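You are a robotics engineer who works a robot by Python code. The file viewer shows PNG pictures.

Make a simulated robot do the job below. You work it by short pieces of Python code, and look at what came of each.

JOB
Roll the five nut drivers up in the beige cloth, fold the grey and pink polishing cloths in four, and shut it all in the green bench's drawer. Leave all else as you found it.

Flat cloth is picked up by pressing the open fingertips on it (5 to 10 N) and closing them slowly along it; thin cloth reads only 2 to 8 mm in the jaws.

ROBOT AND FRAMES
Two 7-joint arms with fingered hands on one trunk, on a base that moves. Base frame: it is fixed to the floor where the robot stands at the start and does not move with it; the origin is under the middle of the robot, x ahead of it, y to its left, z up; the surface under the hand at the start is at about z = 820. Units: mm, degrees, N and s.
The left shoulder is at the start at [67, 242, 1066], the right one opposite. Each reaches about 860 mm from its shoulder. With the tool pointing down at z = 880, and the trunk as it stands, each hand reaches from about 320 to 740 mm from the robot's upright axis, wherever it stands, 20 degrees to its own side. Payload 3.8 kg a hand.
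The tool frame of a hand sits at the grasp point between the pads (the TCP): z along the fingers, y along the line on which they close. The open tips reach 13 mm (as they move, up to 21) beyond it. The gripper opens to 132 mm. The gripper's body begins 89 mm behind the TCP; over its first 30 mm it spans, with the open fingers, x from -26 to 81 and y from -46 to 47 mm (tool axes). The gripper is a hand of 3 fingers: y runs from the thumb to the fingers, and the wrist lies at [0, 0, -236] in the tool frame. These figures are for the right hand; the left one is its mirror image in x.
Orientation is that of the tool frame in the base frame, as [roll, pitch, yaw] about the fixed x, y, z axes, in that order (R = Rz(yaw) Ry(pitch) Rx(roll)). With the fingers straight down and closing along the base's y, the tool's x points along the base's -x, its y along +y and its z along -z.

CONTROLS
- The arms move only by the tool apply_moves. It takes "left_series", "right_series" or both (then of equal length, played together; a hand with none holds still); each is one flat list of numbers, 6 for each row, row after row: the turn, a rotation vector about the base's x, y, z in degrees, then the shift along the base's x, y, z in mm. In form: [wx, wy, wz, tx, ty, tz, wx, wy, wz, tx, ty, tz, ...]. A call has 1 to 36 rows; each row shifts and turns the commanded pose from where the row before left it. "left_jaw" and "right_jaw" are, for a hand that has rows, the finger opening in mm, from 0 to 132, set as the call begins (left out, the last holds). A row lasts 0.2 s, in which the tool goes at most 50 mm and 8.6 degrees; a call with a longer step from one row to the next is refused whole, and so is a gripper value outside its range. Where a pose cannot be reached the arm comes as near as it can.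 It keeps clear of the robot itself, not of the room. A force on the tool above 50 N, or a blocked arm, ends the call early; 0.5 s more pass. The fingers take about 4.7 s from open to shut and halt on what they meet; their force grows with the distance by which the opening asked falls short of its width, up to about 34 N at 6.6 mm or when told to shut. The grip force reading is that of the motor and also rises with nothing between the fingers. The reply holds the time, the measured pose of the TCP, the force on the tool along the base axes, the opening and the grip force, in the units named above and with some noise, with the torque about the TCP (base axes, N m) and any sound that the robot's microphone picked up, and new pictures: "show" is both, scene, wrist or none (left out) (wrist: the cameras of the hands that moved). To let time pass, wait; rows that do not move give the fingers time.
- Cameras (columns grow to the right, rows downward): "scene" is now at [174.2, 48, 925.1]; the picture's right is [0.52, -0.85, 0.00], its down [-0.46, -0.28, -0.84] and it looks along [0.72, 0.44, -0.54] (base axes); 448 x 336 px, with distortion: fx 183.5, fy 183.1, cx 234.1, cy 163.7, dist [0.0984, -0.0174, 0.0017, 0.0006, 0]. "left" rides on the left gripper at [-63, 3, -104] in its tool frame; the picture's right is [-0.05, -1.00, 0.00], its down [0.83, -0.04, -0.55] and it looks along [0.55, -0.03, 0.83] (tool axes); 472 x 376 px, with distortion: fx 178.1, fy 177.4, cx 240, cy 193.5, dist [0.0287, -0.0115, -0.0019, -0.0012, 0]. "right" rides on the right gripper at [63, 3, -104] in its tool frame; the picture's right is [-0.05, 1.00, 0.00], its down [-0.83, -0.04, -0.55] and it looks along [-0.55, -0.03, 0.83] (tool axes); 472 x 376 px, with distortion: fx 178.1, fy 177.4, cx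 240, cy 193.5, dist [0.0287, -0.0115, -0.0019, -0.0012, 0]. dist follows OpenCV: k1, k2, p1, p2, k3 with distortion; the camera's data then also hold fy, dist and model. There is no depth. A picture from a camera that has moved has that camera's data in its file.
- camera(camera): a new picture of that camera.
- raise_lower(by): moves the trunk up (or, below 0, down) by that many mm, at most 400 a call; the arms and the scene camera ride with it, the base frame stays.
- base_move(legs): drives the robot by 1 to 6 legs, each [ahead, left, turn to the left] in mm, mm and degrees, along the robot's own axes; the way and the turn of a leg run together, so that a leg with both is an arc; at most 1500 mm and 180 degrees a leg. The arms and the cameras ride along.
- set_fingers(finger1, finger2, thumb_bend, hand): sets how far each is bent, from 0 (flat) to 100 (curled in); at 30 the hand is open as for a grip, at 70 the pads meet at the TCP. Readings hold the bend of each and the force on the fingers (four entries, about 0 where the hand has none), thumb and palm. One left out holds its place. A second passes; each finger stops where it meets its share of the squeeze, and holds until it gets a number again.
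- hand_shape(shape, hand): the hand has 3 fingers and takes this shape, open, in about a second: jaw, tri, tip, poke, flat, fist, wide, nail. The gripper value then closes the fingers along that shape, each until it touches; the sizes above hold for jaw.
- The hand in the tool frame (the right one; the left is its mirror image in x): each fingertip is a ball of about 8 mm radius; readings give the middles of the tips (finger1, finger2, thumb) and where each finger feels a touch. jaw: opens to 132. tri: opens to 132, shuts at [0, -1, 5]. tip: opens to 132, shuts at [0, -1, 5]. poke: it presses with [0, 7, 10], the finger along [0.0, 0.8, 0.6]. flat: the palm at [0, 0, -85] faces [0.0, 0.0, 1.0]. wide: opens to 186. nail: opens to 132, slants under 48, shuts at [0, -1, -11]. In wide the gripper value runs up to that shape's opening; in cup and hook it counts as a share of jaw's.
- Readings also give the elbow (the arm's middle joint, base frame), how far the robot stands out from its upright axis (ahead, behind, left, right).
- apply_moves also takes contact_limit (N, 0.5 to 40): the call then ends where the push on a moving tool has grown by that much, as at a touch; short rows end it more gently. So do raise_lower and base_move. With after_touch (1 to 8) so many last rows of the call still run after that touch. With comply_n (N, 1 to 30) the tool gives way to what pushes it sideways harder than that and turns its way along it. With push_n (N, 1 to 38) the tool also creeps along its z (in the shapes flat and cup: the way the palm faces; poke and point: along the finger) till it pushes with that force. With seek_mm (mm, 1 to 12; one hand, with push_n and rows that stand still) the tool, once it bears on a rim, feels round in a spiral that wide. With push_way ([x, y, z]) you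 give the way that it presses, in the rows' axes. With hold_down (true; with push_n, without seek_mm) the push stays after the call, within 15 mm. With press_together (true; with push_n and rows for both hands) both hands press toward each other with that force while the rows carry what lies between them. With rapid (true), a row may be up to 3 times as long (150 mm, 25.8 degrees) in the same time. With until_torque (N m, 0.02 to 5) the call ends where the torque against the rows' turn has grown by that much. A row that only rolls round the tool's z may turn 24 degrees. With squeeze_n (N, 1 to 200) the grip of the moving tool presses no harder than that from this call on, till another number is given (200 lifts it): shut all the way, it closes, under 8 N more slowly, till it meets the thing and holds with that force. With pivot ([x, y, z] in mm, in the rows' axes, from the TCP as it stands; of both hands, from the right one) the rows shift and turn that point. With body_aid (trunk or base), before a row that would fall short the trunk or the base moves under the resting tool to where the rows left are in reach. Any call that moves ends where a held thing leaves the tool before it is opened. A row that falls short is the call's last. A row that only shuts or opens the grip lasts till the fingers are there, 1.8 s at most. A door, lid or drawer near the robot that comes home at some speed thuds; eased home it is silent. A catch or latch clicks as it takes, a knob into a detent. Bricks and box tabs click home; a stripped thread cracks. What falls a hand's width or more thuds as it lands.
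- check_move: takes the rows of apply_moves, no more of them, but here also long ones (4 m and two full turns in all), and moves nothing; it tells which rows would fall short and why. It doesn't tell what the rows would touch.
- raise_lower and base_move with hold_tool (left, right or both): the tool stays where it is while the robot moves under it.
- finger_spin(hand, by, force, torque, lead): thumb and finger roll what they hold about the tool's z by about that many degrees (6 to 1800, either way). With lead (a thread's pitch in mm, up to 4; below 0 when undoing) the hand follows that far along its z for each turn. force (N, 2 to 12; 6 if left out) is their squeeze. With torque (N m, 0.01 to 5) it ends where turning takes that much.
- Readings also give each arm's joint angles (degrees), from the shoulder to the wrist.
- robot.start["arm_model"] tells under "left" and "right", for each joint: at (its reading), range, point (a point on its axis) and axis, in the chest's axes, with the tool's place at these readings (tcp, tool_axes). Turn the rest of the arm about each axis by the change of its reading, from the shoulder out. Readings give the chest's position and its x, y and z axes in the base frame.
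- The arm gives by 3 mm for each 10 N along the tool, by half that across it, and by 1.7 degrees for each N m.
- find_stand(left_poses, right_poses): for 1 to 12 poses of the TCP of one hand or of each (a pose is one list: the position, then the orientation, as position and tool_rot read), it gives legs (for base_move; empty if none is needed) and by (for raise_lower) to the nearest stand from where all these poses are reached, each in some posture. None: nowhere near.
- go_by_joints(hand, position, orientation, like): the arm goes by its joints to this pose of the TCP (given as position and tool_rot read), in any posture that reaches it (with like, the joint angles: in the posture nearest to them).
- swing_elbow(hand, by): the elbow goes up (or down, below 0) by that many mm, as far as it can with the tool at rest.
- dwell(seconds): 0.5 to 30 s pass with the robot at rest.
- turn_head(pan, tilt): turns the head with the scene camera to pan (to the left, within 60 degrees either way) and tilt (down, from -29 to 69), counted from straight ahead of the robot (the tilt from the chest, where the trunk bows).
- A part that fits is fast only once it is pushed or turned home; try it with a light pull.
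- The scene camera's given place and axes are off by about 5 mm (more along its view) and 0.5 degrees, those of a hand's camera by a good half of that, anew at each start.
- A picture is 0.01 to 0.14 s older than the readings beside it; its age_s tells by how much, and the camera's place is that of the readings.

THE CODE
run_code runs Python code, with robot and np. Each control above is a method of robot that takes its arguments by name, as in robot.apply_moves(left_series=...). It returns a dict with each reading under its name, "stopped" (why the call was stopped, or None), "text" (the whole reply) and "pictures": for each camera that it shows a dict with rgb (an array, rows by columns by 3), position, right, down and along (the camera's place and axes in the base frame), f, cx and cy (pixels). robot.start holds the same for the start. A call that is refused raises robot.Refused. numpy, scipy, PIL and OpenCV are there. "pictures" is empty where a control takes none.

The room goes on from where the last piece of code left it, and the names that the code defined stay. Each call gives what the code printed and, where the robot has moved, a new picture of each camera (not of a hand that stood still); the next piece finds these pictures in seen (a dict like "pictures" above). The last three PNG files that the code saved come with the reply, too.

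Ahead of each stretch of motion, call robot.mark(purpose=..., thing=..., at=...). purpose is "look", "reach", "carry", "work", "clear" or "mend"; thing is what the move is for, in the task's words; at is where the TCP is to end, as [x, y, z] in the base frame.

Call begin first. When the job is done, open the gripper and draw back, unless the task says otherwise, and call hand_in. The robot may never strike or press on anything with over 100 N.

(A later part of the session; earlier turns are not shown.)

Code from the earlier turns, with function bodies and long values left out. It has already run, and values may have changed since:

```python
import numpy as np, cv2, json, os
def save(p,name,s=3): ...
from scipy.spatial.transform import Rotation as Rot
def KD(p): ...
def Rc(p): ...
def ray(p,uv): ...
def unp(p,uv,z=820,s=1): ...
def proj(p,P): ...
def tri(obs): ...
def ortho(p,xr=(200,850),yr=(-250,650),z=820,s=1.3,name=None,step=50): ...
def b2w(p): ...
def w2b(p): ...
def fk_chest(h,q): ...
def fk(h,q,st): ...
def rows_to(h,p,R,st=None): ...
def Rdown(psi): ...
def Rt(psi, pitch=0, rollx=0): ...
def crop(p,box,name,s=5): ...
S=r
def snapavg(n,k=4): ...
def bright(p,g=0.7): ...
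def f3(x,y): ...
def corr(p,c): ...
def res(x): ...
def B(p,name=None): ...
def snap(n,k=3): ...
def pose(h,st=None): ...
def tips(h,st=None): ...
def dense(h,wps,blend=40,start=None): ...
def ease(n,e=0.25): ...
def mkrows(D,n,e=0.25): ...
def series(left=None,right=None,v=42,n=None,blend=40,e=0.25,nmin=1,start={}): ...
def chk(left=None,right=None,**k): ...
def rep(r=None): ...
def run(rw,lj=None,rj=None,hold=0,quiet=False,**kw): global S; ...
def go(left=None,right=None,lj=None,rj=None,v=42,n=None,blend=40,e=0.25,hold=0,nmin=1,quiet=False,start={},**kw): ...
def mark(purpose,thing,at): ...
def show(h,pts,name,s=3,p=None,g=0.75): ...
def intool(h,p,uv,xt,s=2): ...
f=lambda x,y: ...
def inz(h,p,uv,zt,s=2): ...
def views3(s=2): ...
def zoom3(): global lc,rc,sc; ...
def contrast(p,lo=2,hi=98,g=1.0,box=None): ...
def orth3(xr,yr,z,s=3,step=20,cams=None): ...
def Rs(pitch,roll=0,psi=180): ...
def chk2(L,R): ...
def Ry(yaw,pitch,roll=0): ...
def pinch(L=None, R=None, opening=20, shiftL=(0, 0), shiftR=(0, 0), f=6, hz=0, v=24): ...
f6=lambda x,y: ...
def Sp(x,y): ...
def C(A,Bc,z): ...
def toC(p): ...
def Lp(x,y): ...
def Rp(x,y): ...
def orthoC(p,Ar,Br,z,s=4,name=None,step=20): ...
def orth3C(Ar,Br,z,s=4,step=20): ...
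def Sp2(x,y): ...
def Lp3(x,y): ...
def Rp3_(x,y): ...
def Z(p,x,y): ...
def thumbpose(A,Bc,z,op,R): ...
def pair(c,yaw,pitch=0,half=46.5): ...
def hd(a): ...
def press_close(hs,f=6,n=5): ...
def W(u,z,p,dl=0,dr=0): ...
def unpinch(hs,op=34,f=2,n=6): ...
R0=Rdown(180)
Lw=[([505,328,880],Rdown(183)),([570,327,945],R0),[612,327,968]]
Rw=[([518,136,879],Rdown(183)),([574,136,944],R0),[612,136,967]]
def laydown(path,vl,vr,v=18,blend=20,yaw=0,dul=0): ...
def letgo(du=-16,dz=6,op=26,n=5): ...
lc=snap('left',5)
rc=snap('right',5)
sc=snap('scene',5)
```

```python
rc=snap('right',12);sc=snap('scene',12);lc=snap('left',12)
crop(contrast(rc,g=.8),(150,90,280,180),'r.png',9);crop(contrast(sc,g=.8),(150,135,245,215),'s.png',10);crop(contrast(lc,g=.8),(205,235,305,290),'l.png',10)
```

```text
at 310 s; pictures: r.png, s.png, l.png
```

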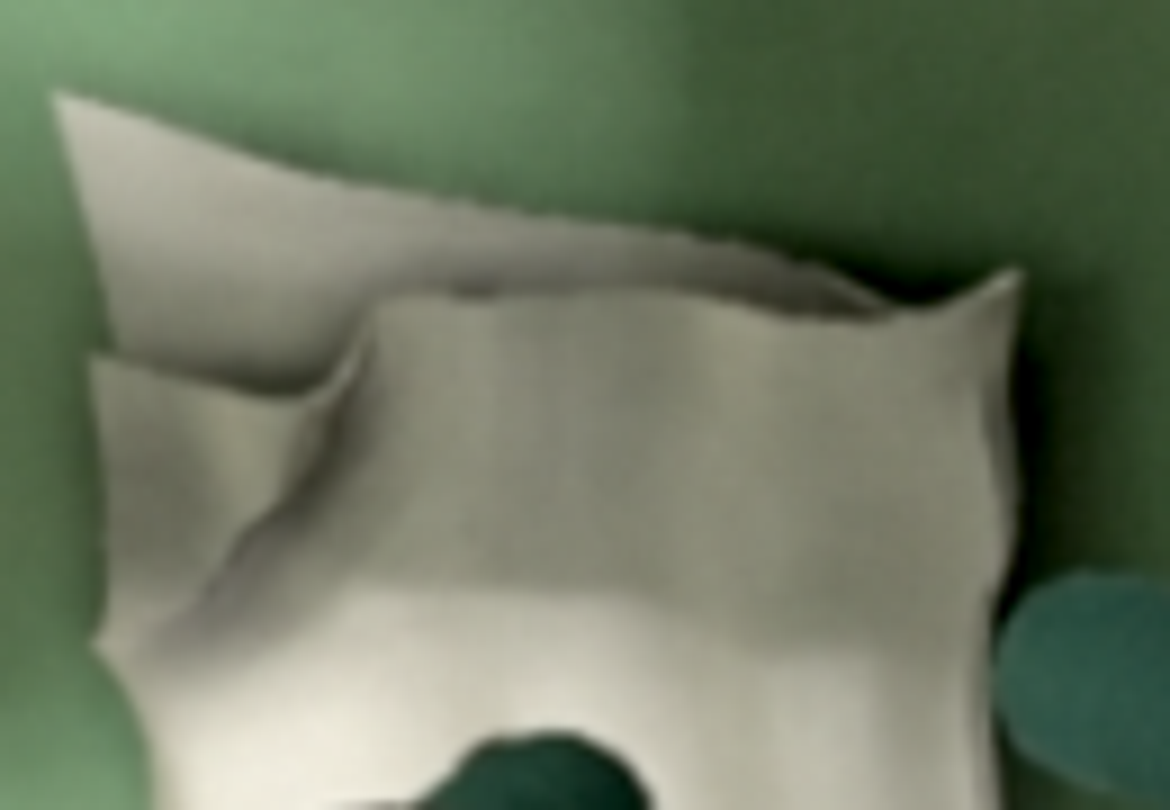

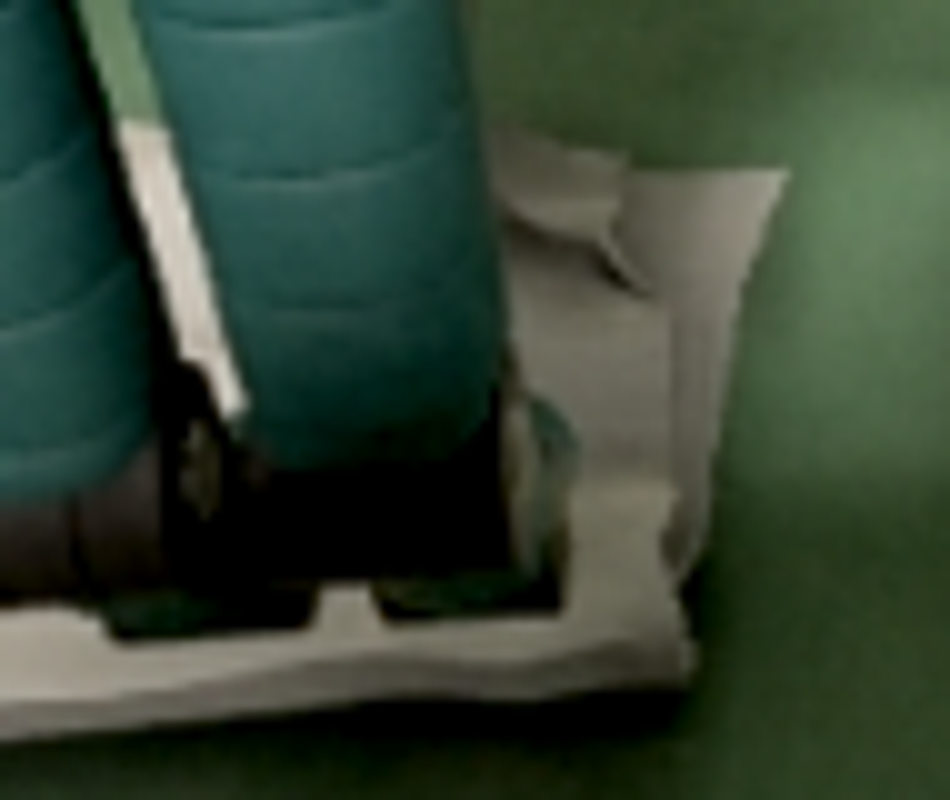

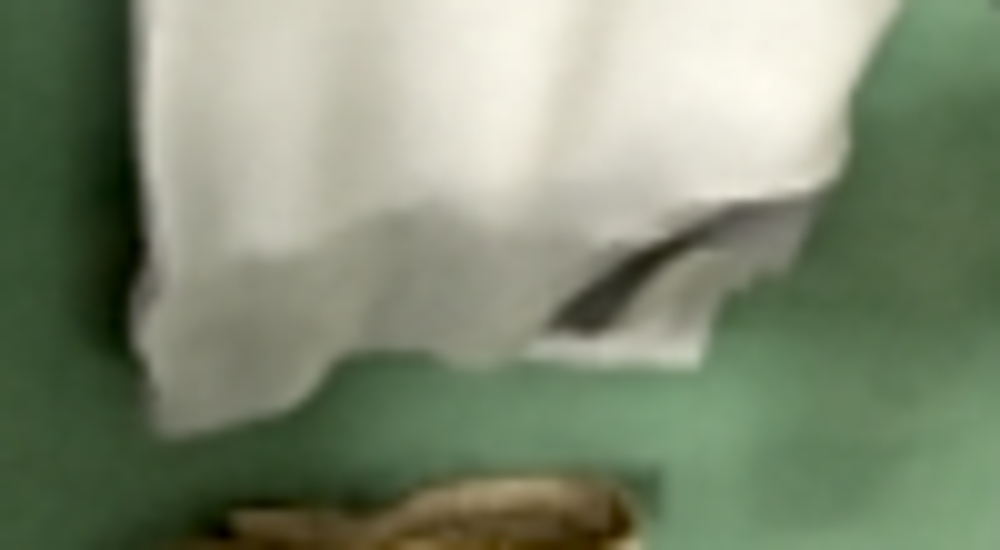

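```python
am=robot.start['arm_model']
from scipy.optimize import least_squares
def chest(ax_u,ax_v,low):
    # low=0 top, low=104 start height (linear between)
    t=low/104.; x=-19+t*(40.4+19); z=1183.9-t*107; a=np.radians(6.7+t*(26.5-6.7))
    Cm=np.array([[np.cos(a),0,np.sin(a)],[0,1,0],[-np.sin(a),0,np.cos(a)]])
    return np.array([ax_u+x,ax_v,z]),Cm
rng=np.random.default_rng(0)
def ik(h,p,R,ch,q0=None,tries=6):
    c,Cm=ch; lo,hi=np.array(am[h]['range']).T; best=None
    for k in range(tries):
        q=np.array(q0,float) if (k==0 and q0 is not None) else lo+(hi-lo)*(0.15+0.7*rng.random(7))
        def f(q):
            pp,RR,_=fk_chest(h,q); return np.r_[Cm@pp+c-p,200*Rot.from_matrix((Cm@RR)@R.T).as_rotvec()]
        r=least_squares(f,np.clip(q,lo+3.1,hi-3.1),bounds=(lo+3,hi-3),max_nfev=60)
        e=np.linalg.norm(r.fun)
        if best is None or e<best[0]: best=(e,r.x)
        if e<0.5: break
    return round(best[0],1),best[1].round().astype(int).tolist()
qL=[100,50,-112,107,-89,53,-6];qR=[77,4,-76,91,67,-91,24]
print(ik('left',*pose('left'),chest(174,108,0),S['left_joint angles']))
for low in(0,50,104):
  for ax in((-10,108),(-10,170)):
    ch=chest(*ax,low)
    print(low,ax,'far',[ (u,ik('left',np.array([u,230,833.]),Rdown(90),ch,qL,2)[0]) for u in(586,630,680,715)],
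      'near',[(u,ik('right',np.array([u,230,833.]),Rdown(90),ch,qR,2)[0]) for u in(506,550,600,635)],
      'rollL',ik('left',np.array([530,-21,833.]),Rdown(180),ch,[111,10,-108,87,-74,51,91],2)[0])
```

```text
(np.float64(0.0), [112, 69, -123, 137, -107, 52, 91])
0 (-10, 108) far [(586, np.float64(0.0)), (630, np.float64(11.5)), (680, np.float64(43.5)), (715, np.float64(66.4))] near [(506, np.float64(0.1)), (550, np.float64(23.3)), (600, np.float64(50.9)), (635, np.float64(71.0))] rollL 15.3
0 (-10, 170) far [(586, np.float64(0.0)), (630, np.float64(20.7)), (680, np.float64(52.2)), (715, np.float64(74.9))] near [(506, np.float64(7.9)), (550, np.float64(21.3)), (600, np.float64(31.1)), (635, np.float64(51.7))] rollL 39.8
50 (-10, 108) far [(586, np.float64(0.0)), (630, np.float64(0.0)), (680, np.float64(17.6)), (715, np.float64(40.0))] near [(506, np.float64(5.2)), (550, np.float64(13.6)), (600, np.float64(27.3)), (635, np.float64(46.8))] rollL 25.3
50 (-10, 170) far [(586, np.float64(0.0)), (630, np.float64(0.0)), (680, np.float64(26.5)), (715, np.float64(48.6))] near [(506, np.float64(0.0)), (550, np.float64(5.3)), (600, np.float64(17.0)), (635, np.float64(27.2))] rollL 18.1
104 (-10, 108) far [(586, np.float64(0.0)), (630, np.float64(0.0)), (680, np.float64(0.0)), (715, np.float64(16.1))] near [(506, np.float64(0.7)), (550, np.float64(0.0)), (600, np.float64(6.4)), (635, np.float64(25.3))] rollL 8.6
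104 (-10, 170) far [(586, np.float64(2.0)), (630, np.float64(0.0)), (680, np.float64(3.1)), (715, np.float64(24.9))] near [(506, np.float64(0.1)), (550, np.float64(0.0)), (600, np.float64(6.1)), (635, np.float64(5.2))] rollL 0.0
at 310 s; pictures: none, as the robot has not moved
```

```python
mark('carry','grey polishing cloth',[452,232,834])
Lw=[([530,240,868],Rdown(180)),[533,232,852],[533,232,836]]
print(chk(Lw,None,v=24,blend=15))
go(left=Lw,right=[([545,95,915],Rdown(170))],v=24,blend=15,quiet=True)
run({'left':np.zeros((2,6))},push_n=3)
rw=series([pose('left')[0]+[-80,0,0]],None,v=14)
run(rw,push_n=3)
go(left=[pose('left')[0]+[4,2,50]],v=25)
lc=snap('left',5);rc=snap('right',5);sc=snap('scene',5)
save(bright(lc,.6),'l.png',2);ortho(contrast(sc,g=.9),(390,840),(0,420),z=820,s=2.2,name='o_s.png',step=20);ortho(contrast(lc,g=.9),(390,840),(0,420),z=820,s=2.2,name='o_l.png',step=20)
```

```text
every row is in reach
t 312.4 stopped: None {}
  left [533.6 231.5 834.8] z [ 0.   -0.01 -1.  ] y [-1. -0.  0.] F [-0.2 -0.   1.4] open 26.3 grip 0.1 ff [0.0, 0.1, 0.0, 0.1, 0.0, 0.0] tipz [829.4 829.8 830.2] q [54, 44, -56, 116, -116, 98, 75]
  right [544.7  95.6 915.4] z [-0.01 -0.   -1.  ] y [-0.99  0.17  0.01] F [-0.3  0.4  0.2] open 26.4 grip 0.0 ff [0.0, 0.1, 0.0, 0.1, 0.0, 0.0] tipz [910.3 910.8 911.2] q [85, 34, -73, 107, 84, -89, -81]
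t 314.2 stopped: None {}
  left [454.  231.7 834.5] z [ 0.   -0.01 -1.  ] y [-1. -0. -0.] F [ 1.1 -0.4  4.4] open 25.7 grip 0.1 ff [0.0, 0.1, 0.0, 0.1, 0.0, 0.0] tipz [829.1 829.4 829.9] q [49, 46, -58, 132, -119, 101, 86]
  right [544.8  95.5 915.3] z [-0.01 -0.   -1.  ] y [-0.99  0.17  0.01] F [-0.4  0.2  0. ] open 26.4 grip 0.0 ff [0.0, 0.0, 0.1, 0.0, 0.0, 0.1] tipz [910.2 910.7 911.1] q [85, 34, -73, 107, 84, -89, -81]
t 315.3 stopped: None {}
  left [457.2 233.3 884.2] z [ 0.   -0.01 -1.  ] y [-1. -0. -0.] F [-0.4  0.   0.6] open 27.0 grip 0.0 ff [0.0, 0.0, 0.0, 0.1, 0.1, 0.0] tipz [878.7 879.1 880.6] q [60, 50, -60, 135, -108, 99, 92]
  right [544.9  95.7 916.2] z [-0. -0. -1.] y [-0.99  0.17  0.  ] F [-0.   0.2 -0.2] open 26.4 grip 0.0 ff [0.1, 0.1, 0.0, 0.1, 0.0, 0.0] tipz [911.1 911.6 912. ] q [85, 34, -73, 107, 84, -89, -81]
at 315 s; pictures: scene, right, left, l.png, o_s.png, o_l.png
```

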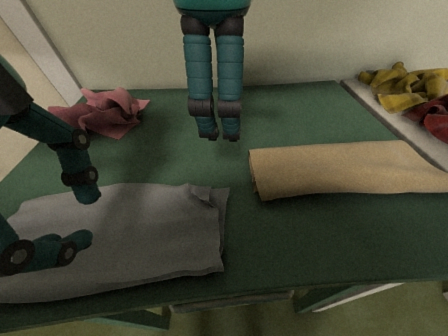

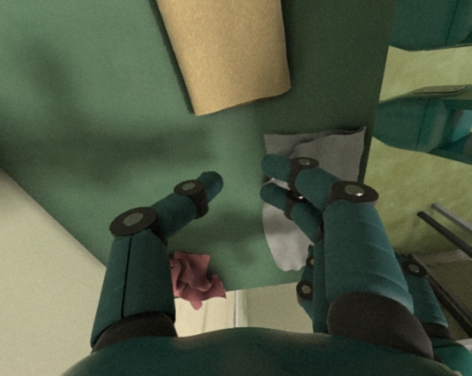

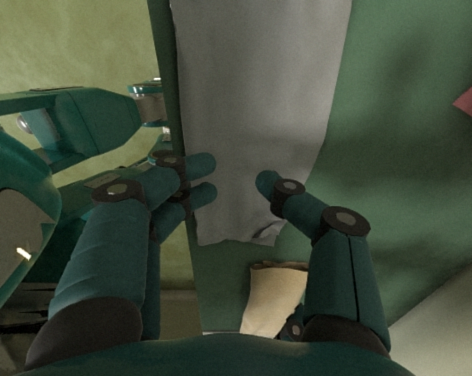

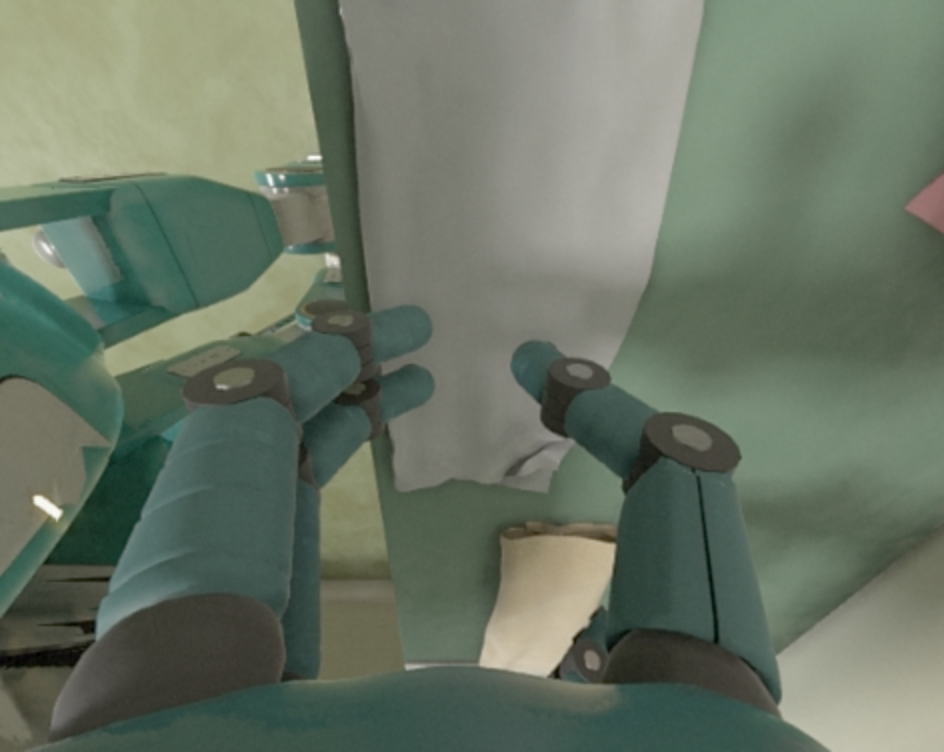

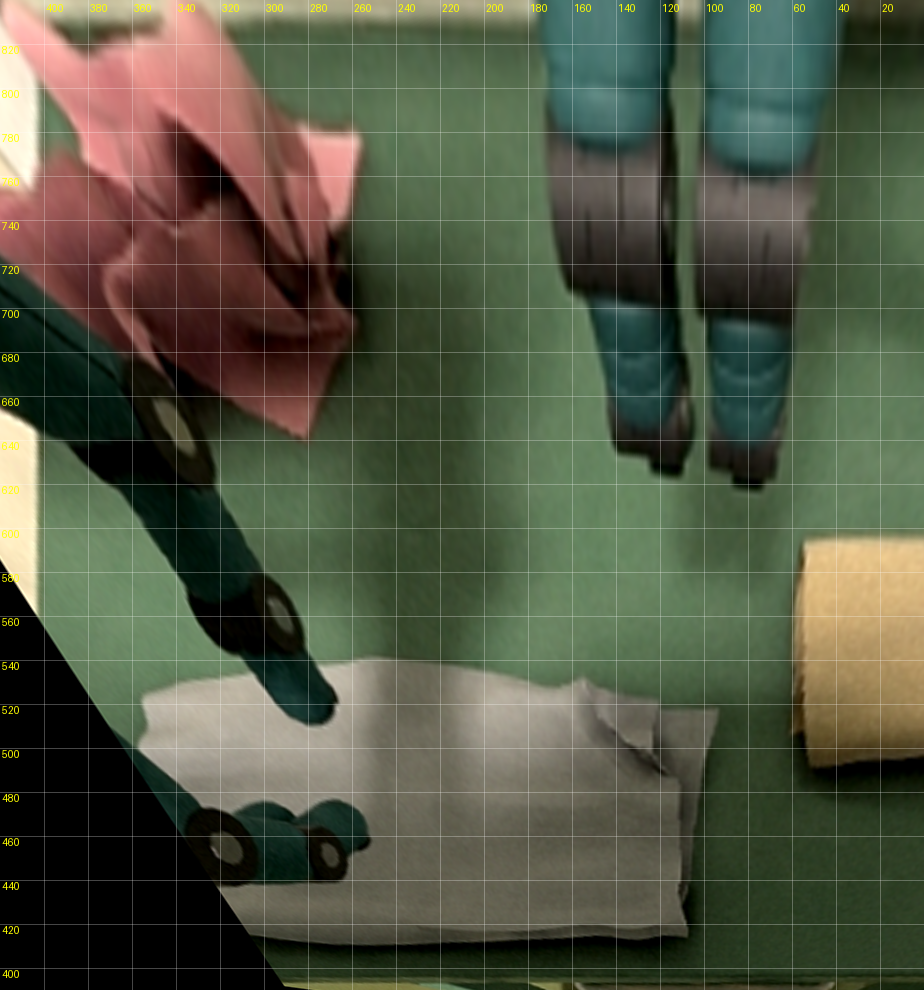

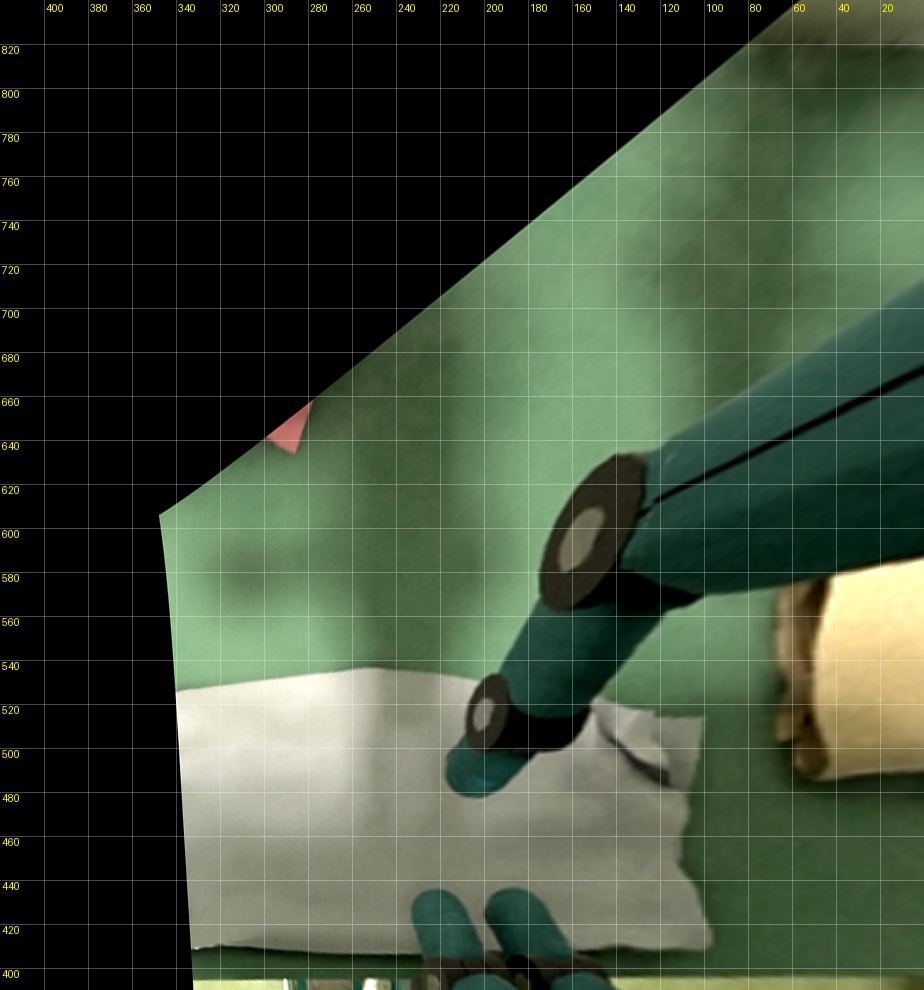

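```python
P1=np.array([640,282,0.]);pP=P1+30*hd(24)
for psi in(24,45):
    print(psi,chk2([([600,400,980],Rdown(150))],[([600,200,900],Rdown(90)),([pP[0],pP[1],833],Rdown(psi))])[0])
print(ik('right',np.array([pP[0],pP[1],833]),Rdown(24),chest(174,108,0),qR,4),ik('right',np.array([pP[0],pP[1],833]),Rdown(24),chest(174,198,0),qR,4))
save(bright(snap('right',4),.6),'r.png',2)
```

```text
Traceback (most recent call last):
  File "code125", line 3, in <module>
    print(psi,chk2([([600,400,980],Rdown(150))],[([600,200,900],Rdown(90)),([pP[0],pP[1],833],Rdown(psi))])[0])
              ~~~~^^^^^^^^^^^^^^^^^^^^^^^^^^^^^^^^^^^^^^^^^^^^^^^^^^^^^^^^^^^^^^^^^^^^^^^^^^^^^^^^^^^^^^^^^
  File "code40", line 10, in chk2
    return robot.check_move(**rows)['text'].split('\n')[:2]
           ~~~~~~~~~~~~~~~~^^^^^^^^
Refused: give rows for one hand, or as many for the one as for the other
at 315 s; pictures: none, as the robot has not moved
```

```python
for psi in(24,45):
    print(psi,chk2([([600,400,980],Rdown(170))]*2,[([600,200,900],Rdown(90)),([pP[0],pP[1],833],Rdown(psi))])[0])
print(ik('right',np.array([pP[0],pP[1],833]),Rdown(24),chest(174,108,0),qR,4),ik('right',np.array([pP[0],pP[1],833]),Rdown(24),chest(174,198,0),qR,4))
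save(bright(snap('right',4),.6),'r.png',2)
```

```text
24 right hand would fall short: row 2 (row 2: the arm is stretched; short by 23.0 mm and 11.0 degrees; the last pose is in reach with the trunk moved by -50.0 mm; with body_aid the robot looks for a place from which the rows are in reach)
45 right hand would fall short: row 2 (row 2: the arm is stretched; short by 24.0 mm and 8.0 degrees; the last pose is in reach with the trunk moved by -50.0 mm; with body_aid the robot looks for a place from which the rows are in reach)
(np.float64(14.8), [96, -19, -91, 11, 101, -74, 24]) (np.float64(0.0), [78, 0, -56, 48, 59, -90, 33])
at 315 s; pictures: scene, r.png
```

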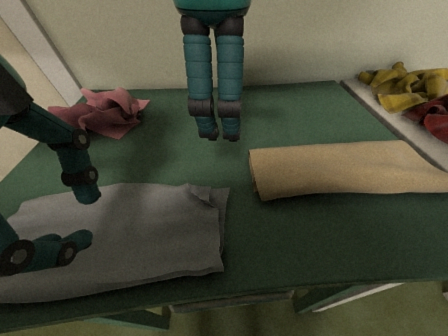

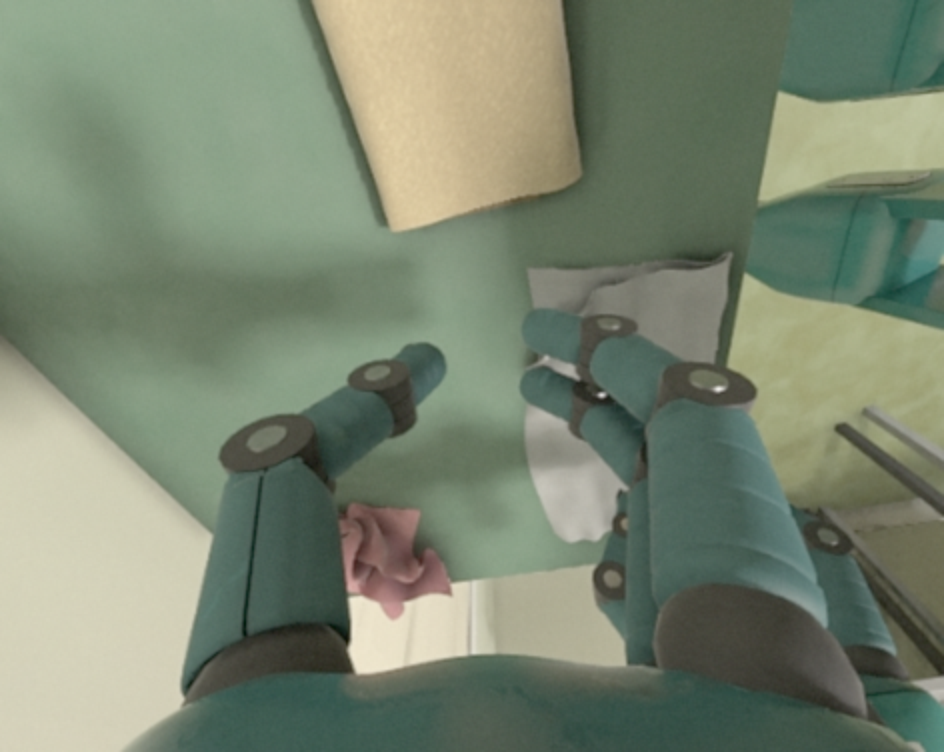

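```python
mark('reach','pink polishing cloth',[pP[0],pP[1],833])
S=robot.base_move(legs=[[0,80,0]]); rep(); print(S['robot x, y, heading'], w2b(list(S['robot x, y, heading'][:2])+[0]))
Lw=[([540,380,930],Rdown(170)),([640,430,950],Rdown(150))]
Rw=[([620,240,900],Rdown(80)),([pP[0]-6,pP[1]-3,872],Rdown(26))]
print(chk(Lw,Rw,v=36,blend=30))
```

```text
t 317.0 stopped: None {}
  left [457.7 312.1 883.4] z [ 0.   -0.01 -1.  ] y [-1. -0. -0.] F [-0.1  0.1  0.9] open 27.0 grip 0.0 ff [0.1, 0.1, 0.0, 0.0, 0.0, 0.0] tipz [878.  878.3 879.7] q [60, 50, -60, 135, -108, 99, 91]
  right [544.7 174.2 915.5] z [-0.01 -0.   -1.  ] y [-0.99  0.17  0.01] F [0.  0.4 0. ] open 26.4 grip 0.1 ff [0.1, 0.0, 0.1, 0.0, 0.0, 0.1] tipz [910.5 910.9 911.3] q [85, 34, -73, 107, 84, -89, -81]
[112.2, 223.5, 16.7] [172.01 181.53   0.  ]
every row is in reach
at 317 s; pictures: scene, right, left
```

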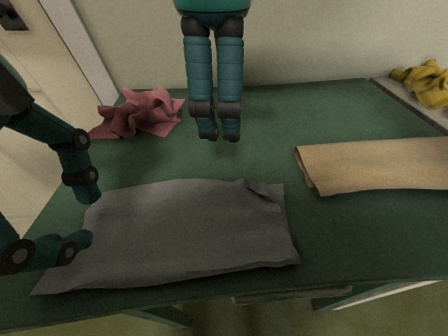

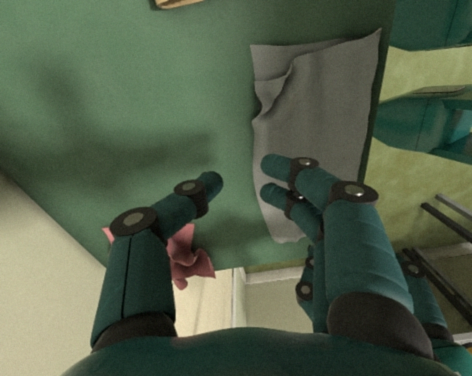

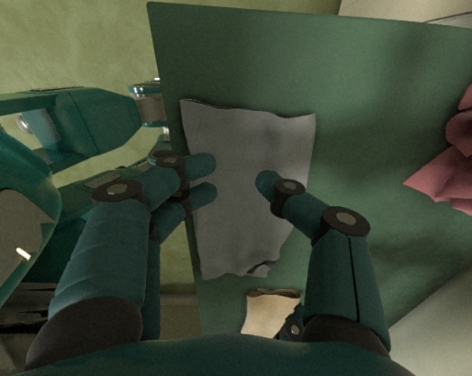

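```python
Lw=[([490,400,920],Rdown(178)),([560,470,950],Rdown(170))]
print(chk(Lw,Rw,v=36,blend=30))
go(left=Lw,right=Rw,rj=27,v=36,blend=30)
lc=snap('left',5);rc=snap('right',5);sc=snap('scene',5)
save(bright(rc,.6),'r.png',2);ortho(contrast(rc,g=.9),(600,760),(220,380),z=819.5,s=5,name='o_r.png',step=20);save(bright(lc,.6),'l.png',2)
```

```text
every row is in reach
t 322.4 stopped: None {}
  left [560.1 469.5 953.4] z [-0. -0. -1.] y [-0.98  0.18  0.  ] F [-0.4 -0.2  0.6] open 27.0 grip 0.1 ff [0.1, 0.0, 0.0, 0.1, 0.1, 0.0] tipz [948.1 948.3 949.7] q [59, 75, -46, 118, -92, 94, 45]
  right [661.6 291.  876.2] z [ 0. -0. -1.] y [0.9  0.44 0.  ] F [-0.3  0.1  0.1] open 27.6 grip 0.1 ff [0.0, 0.0, 0.1, 0.1, 0.0, 0.1] tipz [871.  871.1 871.8] q [88, 4, -68, 52, 76, -88, 37]
at 322 s; pictures: scene, right, left, r.png, o_r.png, l.png
```

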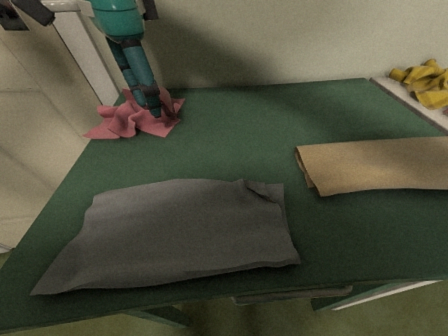

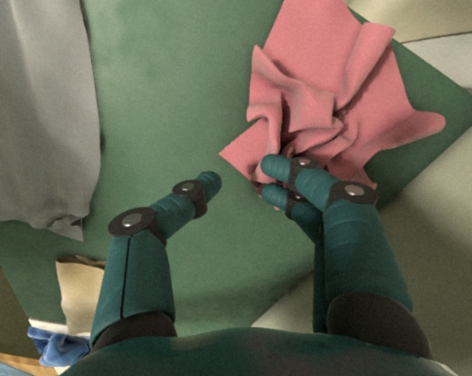

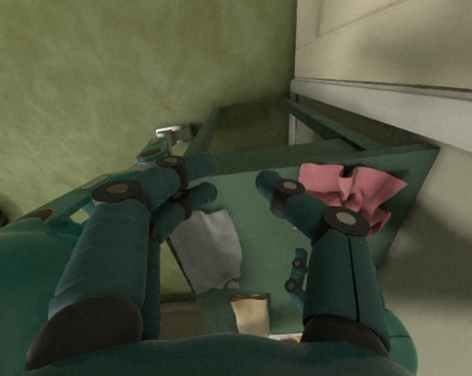

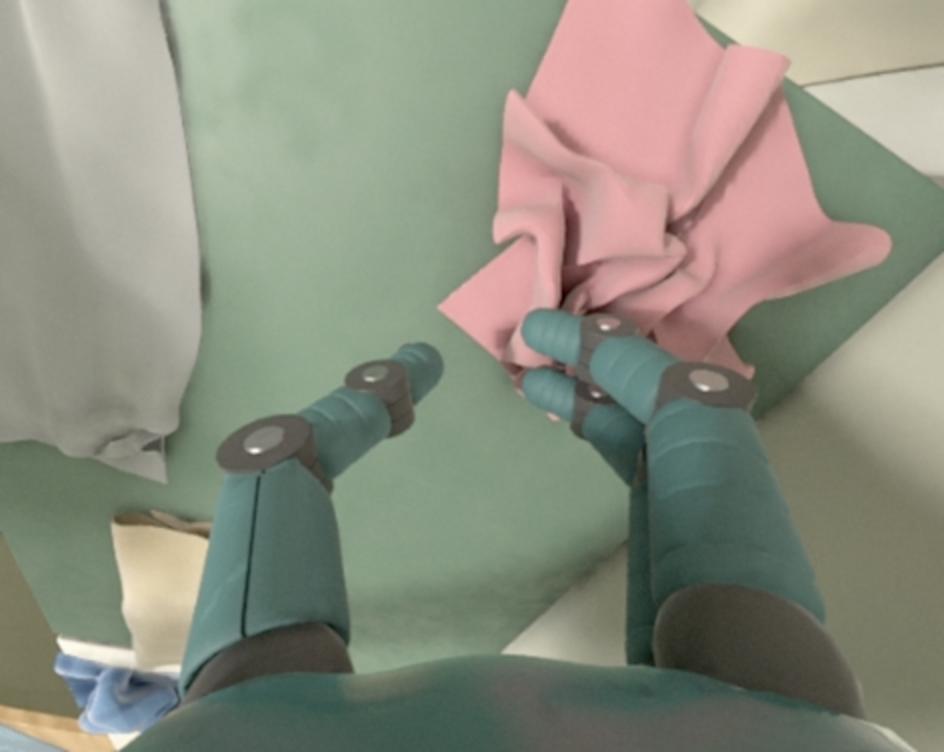

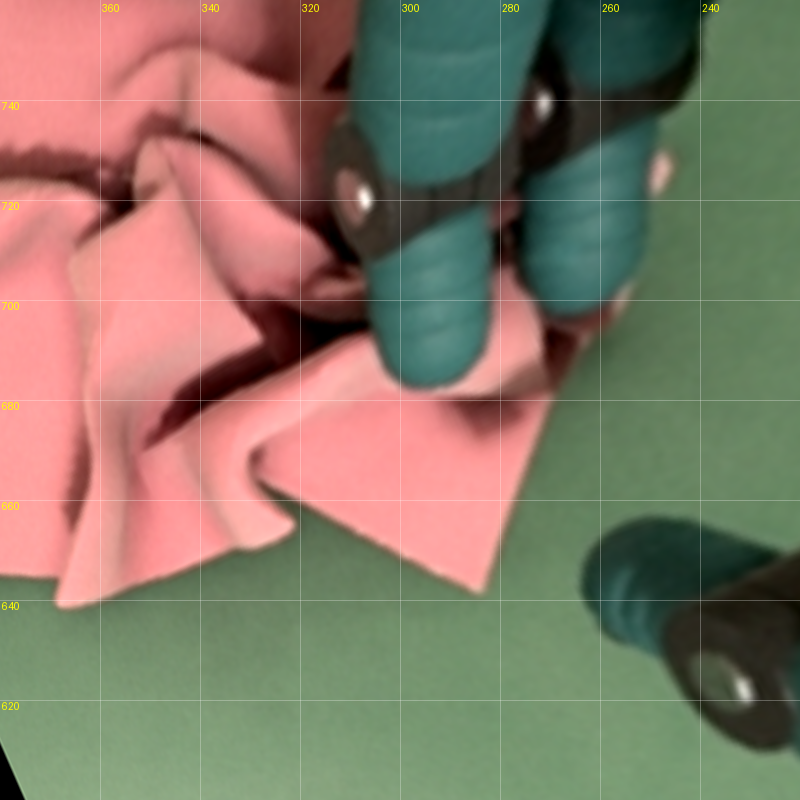

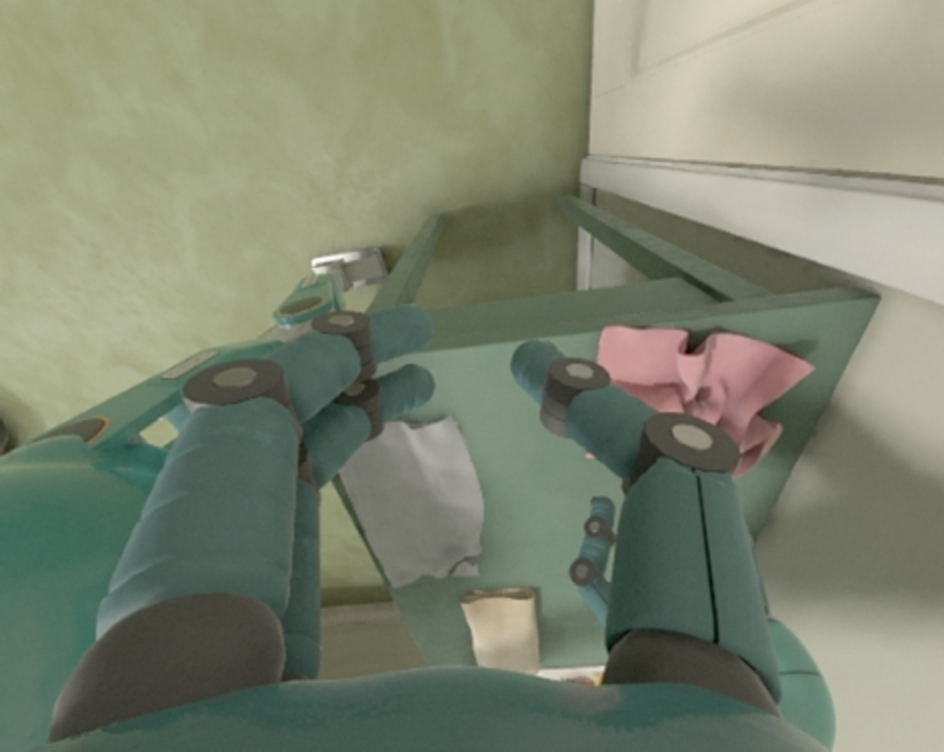

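```python
rep()
```

```text
t 322.4 stopped: None {}
  left [560.1 469.5 953.4] z [-0. -0. -1.] y [-0.98  0.18  0.  ] F [-0.4 -0.2  0.6] open 27.0 grip 0.1 ff [0.1, 0.0, 0.0, 0.1, 0.1, 0.0] tipz [948.1 948.3 949.7] q [59, 75, -46, 118, -92, 94, 45]
  right [661.6 291.  876.2] z [ 0. -0. -1.] y [0.9  0.44 0.  ] F [-0.3  0.1  0.1] open 27.6 grip 0.1 ff [0.0, 0.0, 0.1, 0.1, 0.0, 0.1] tipz [871.  871.1 871.8] q [88, 4, -68, 52, 76, -88, 37]
at 322 s; pictures: none, as the robot has not moved
```

```python
views3()
```

```text
at 322 s; pictures: l.png, r.png, s.png
```

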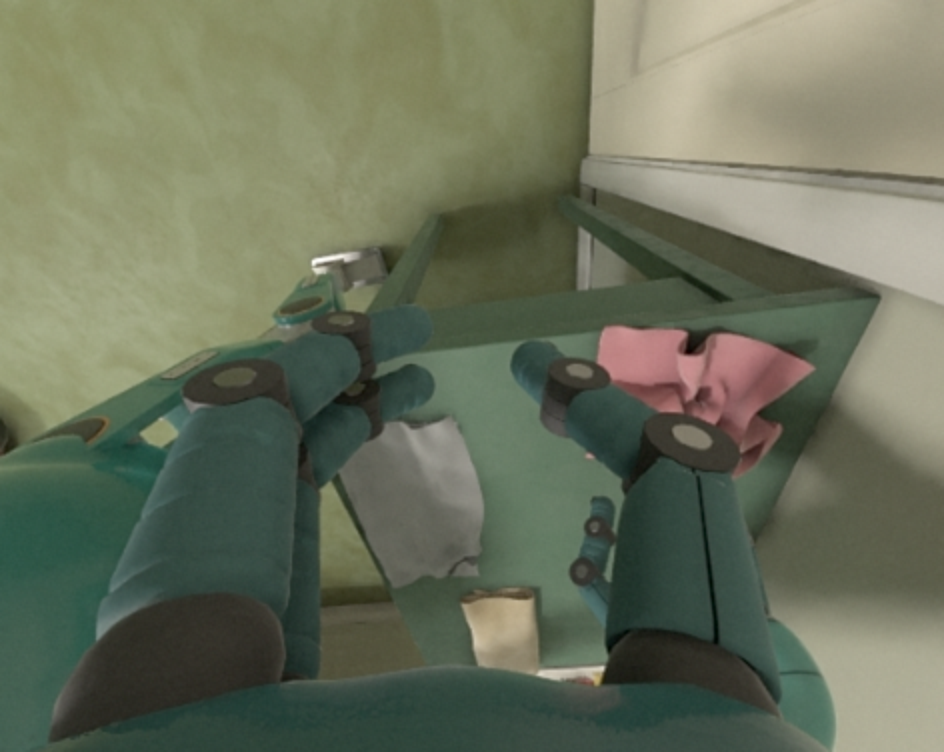

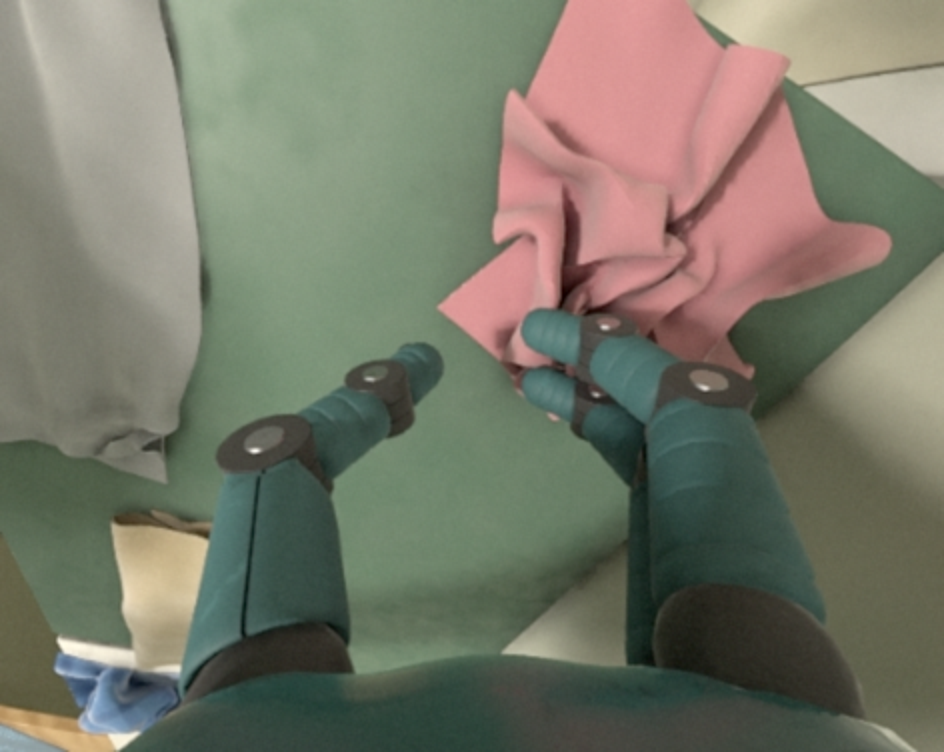

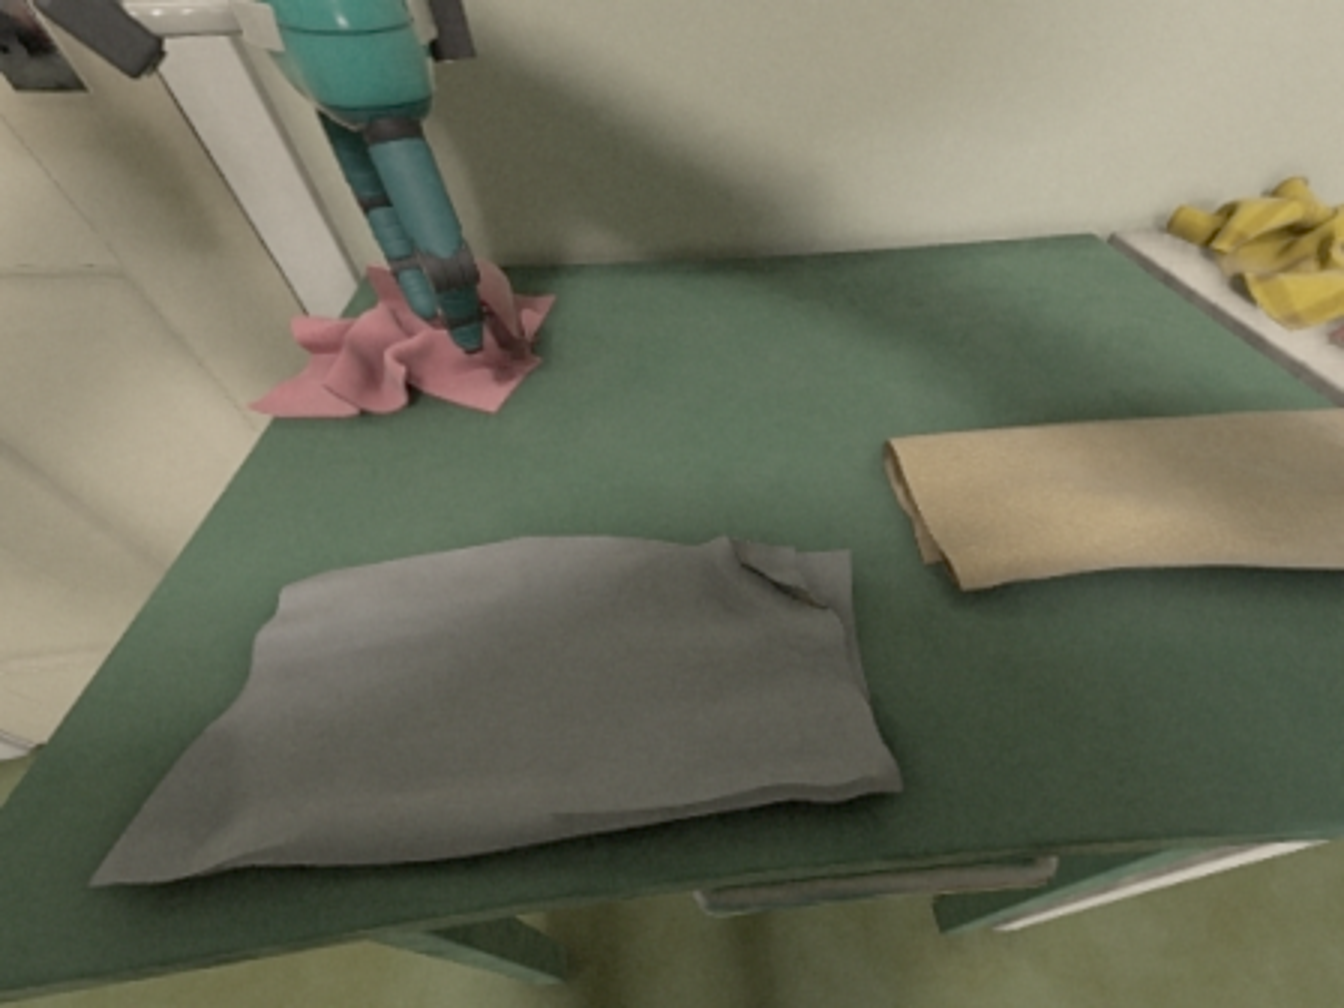

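```python
P1=np.array([641.5,283.5,0]); c=P1+32*hd(24)
print(c)
mark('reach','pink polishing cloth, near corner',[c[0],c[1],833])
go(right=[([c[0],c[1],850],Rdown(26)),([c[0],c[1],838],Rdown(26))],rj=29,v=20,blend=8)
run({'right':np.zeros((3,6))},push_n=6)
rc=snap('right',3);crop(bright(rc,.8),(130,70,350,290),'r.png',4)
```

```text
[670.73 296.52   0.  ]
t 324.1 stopped: None {}
  left [560.  469.4 953.2] z [-0. -0. -1.] y [-0.98  0.18  0.  ] F [-0.5 -0.2  0.7] open 27.0 grip 0.0 ff [0.1, 0.0, 0.0, 0.0, 0.0, 0.1] tipz [947.9 948.1 949.5] q [59, 75, -46, 118, -92, 94, 45]
  right [671.1 296.6 836.9] z [ 0. -0. -1.] y [0.9  0.44 0.  ] F [-0.   0.2  0.5] open 29.6 grip 0.0 ff [0.0, 0.1, 0.1, 0.1, 0.0, 0.1] tipz [831.6 831.8 832.7] q [86, -1, -69, 41, 74, -84, 32]
t 325.2 stopped: None {}
  left [559.9 469.4 953.2] z [-0. -0. -1.] y [-0.98  0.18  0.  ] F [-0.5 -0.3  0.8] open 27.0 grip 0.0 ff [0.1, 0.0, 0.0, 0.0, 0.0, 0.1] tipz [947.9 948.1 949.5] q [59, 75, -46, 118, -92, 94, 45]
  right [670.9 296.7 832.7] z [ 0. -0. -1.] y [0.9  0.44 0.  ] F [-0.   0.2  2.8] open 30.2 grip 0.1 ff [0.1, 0.0, 0.0, 0.1, 0.1, 0.0] tipz [827.4 827.6 828.4] q [86, -1, -69, 41, 74, -83, 31]
at 325 s; pictures: scene, right, r.png
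```

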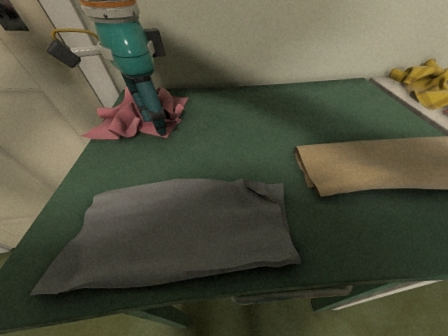

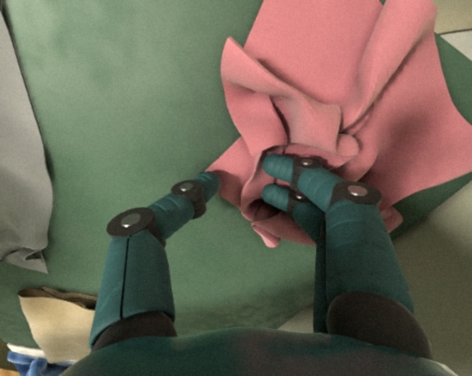

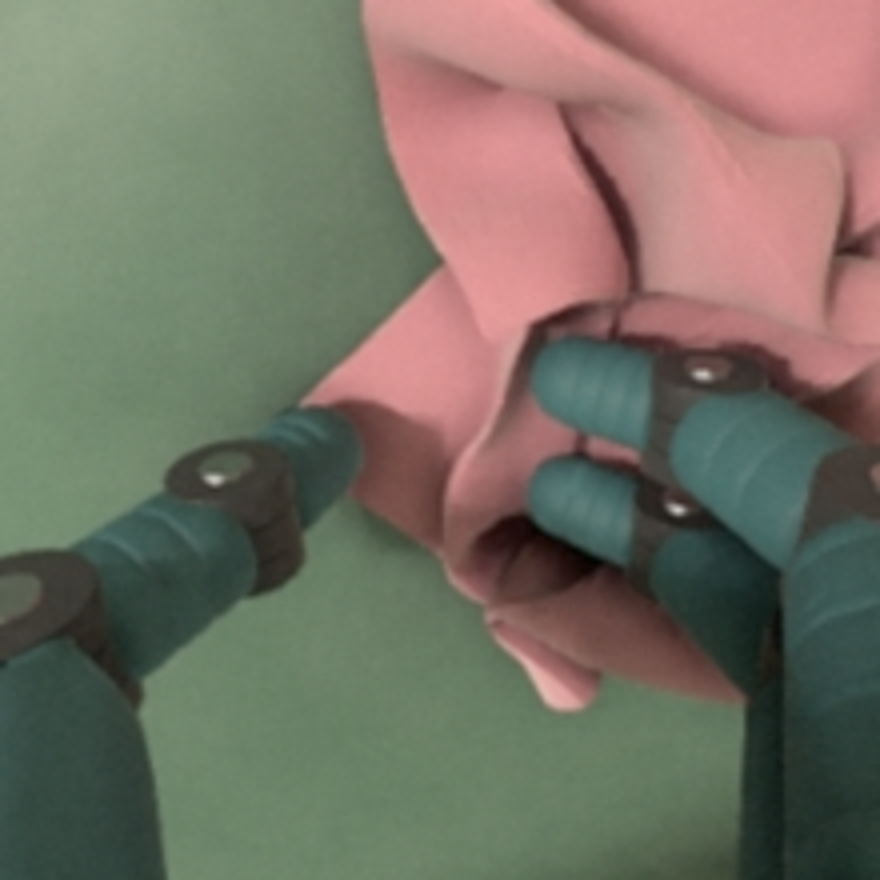

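```python
mark('work','pink polishing cloth, pinch corner',[671,297,832])
run({'right':np.zeros((8,6))},rj=0,push_n=6,squeeze_n=12)
p,R=pose('right'); print(((tips('right')-p)@R).round(1))
rc=snap('right',3);crop(bright(rc,.8),(130,70,350,290),'r.png',4)
```

```text
t 329.1 stopped: None {}
  left [559.7 469.3 953.7] z [ 0. -0. -1.] y [-0.98  0.18 -0.  ] F [-0.2 -0.1  0.5] open 27.0 grip 0.1 ff [0.0, 0.1, 0.0, 0.0, 0.1, 0.0] tipz [948.3 948.6 950. ] q [59, 75, -46, 118, -92, 94, 45]
  right [671.9 296.8 833. ] z [ 0. -0. -1.] y [0.9  0.44 0.  ] F [0.  0.  6.5] open 0.0 grip 11.8 ff [0.0, 0.1, 0.1, 0.0, 0.1, 0.1] tipz [827.9 826.9 828.9] q [86, -1, -69, 40, 73, -83, 31]
[[ 11.7   8.1   5.1]
 [-12.1   5.4   6.2]
 [  0.6  -5.9   4.1]]
at 329 s; pictures: scene, right, r.png
```

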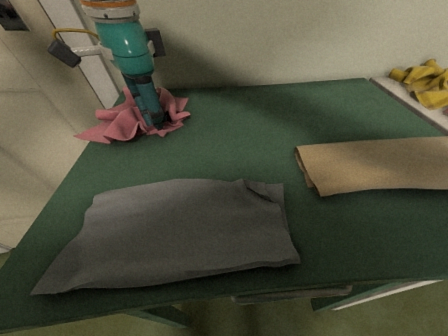

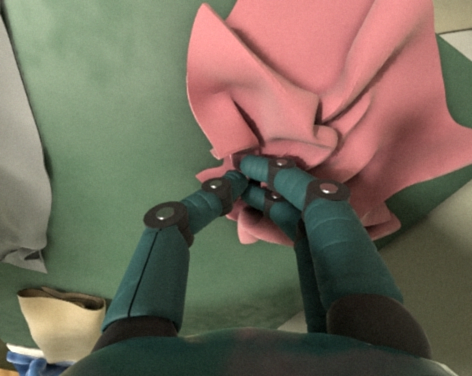

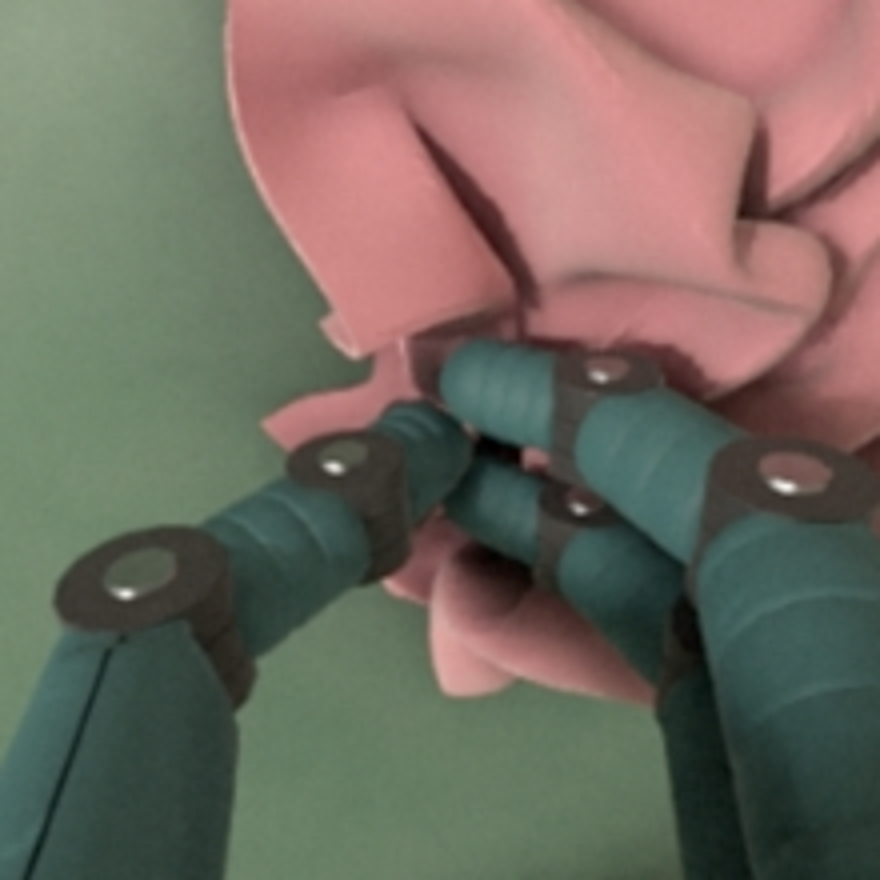

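```python
W=[([668,288,848],Rdown(28)),([612,130,852],Rdown(48))]
print(chk(None,W,v=22,blend=10))
mark('work','pink polishing cloth, draw it out flat',[612,130,852])
go(right=W,v=22,blend=10)
lc=snap('left',4);rc=snap('right',4);sc=snap('scene',4)
save(bright(lc,.8),'l.png',2);save(bright(rc,.8),'r.png',2);save(bright(sc,.7),'s.png',3)
```

```text
every row is in reach
t 331.6 stopped: None {}
  left [560.  469.4 953.4] z [ 0. -0. -1.] y [-0.98  0.18 -0.  ] F [-0.3 -0.   0.6] open 27.0 grip 0.1 ff [0.0, 0.0, 0.1, 0.0, 0.0, 0.0] tipz [948.  948.3 949.7] q [59, 75, -46, 118, -92, 94, 45]
  right [610.7 129.9 849.4] z [-0.  0. -1.] y [0.67 0.74 0.  ] F [-0.1  0.2  0. ] open 0.0 grip 12.1 ff [0.1, 0.0, 0.1, 0.1, 0.0, 0.0] tipz [844.4 843.2 844.7] q [74, 35, -69, 94, 74, -88, 24]
at 332 s; pictures: scene, right, l.png, r.png, s.png
```

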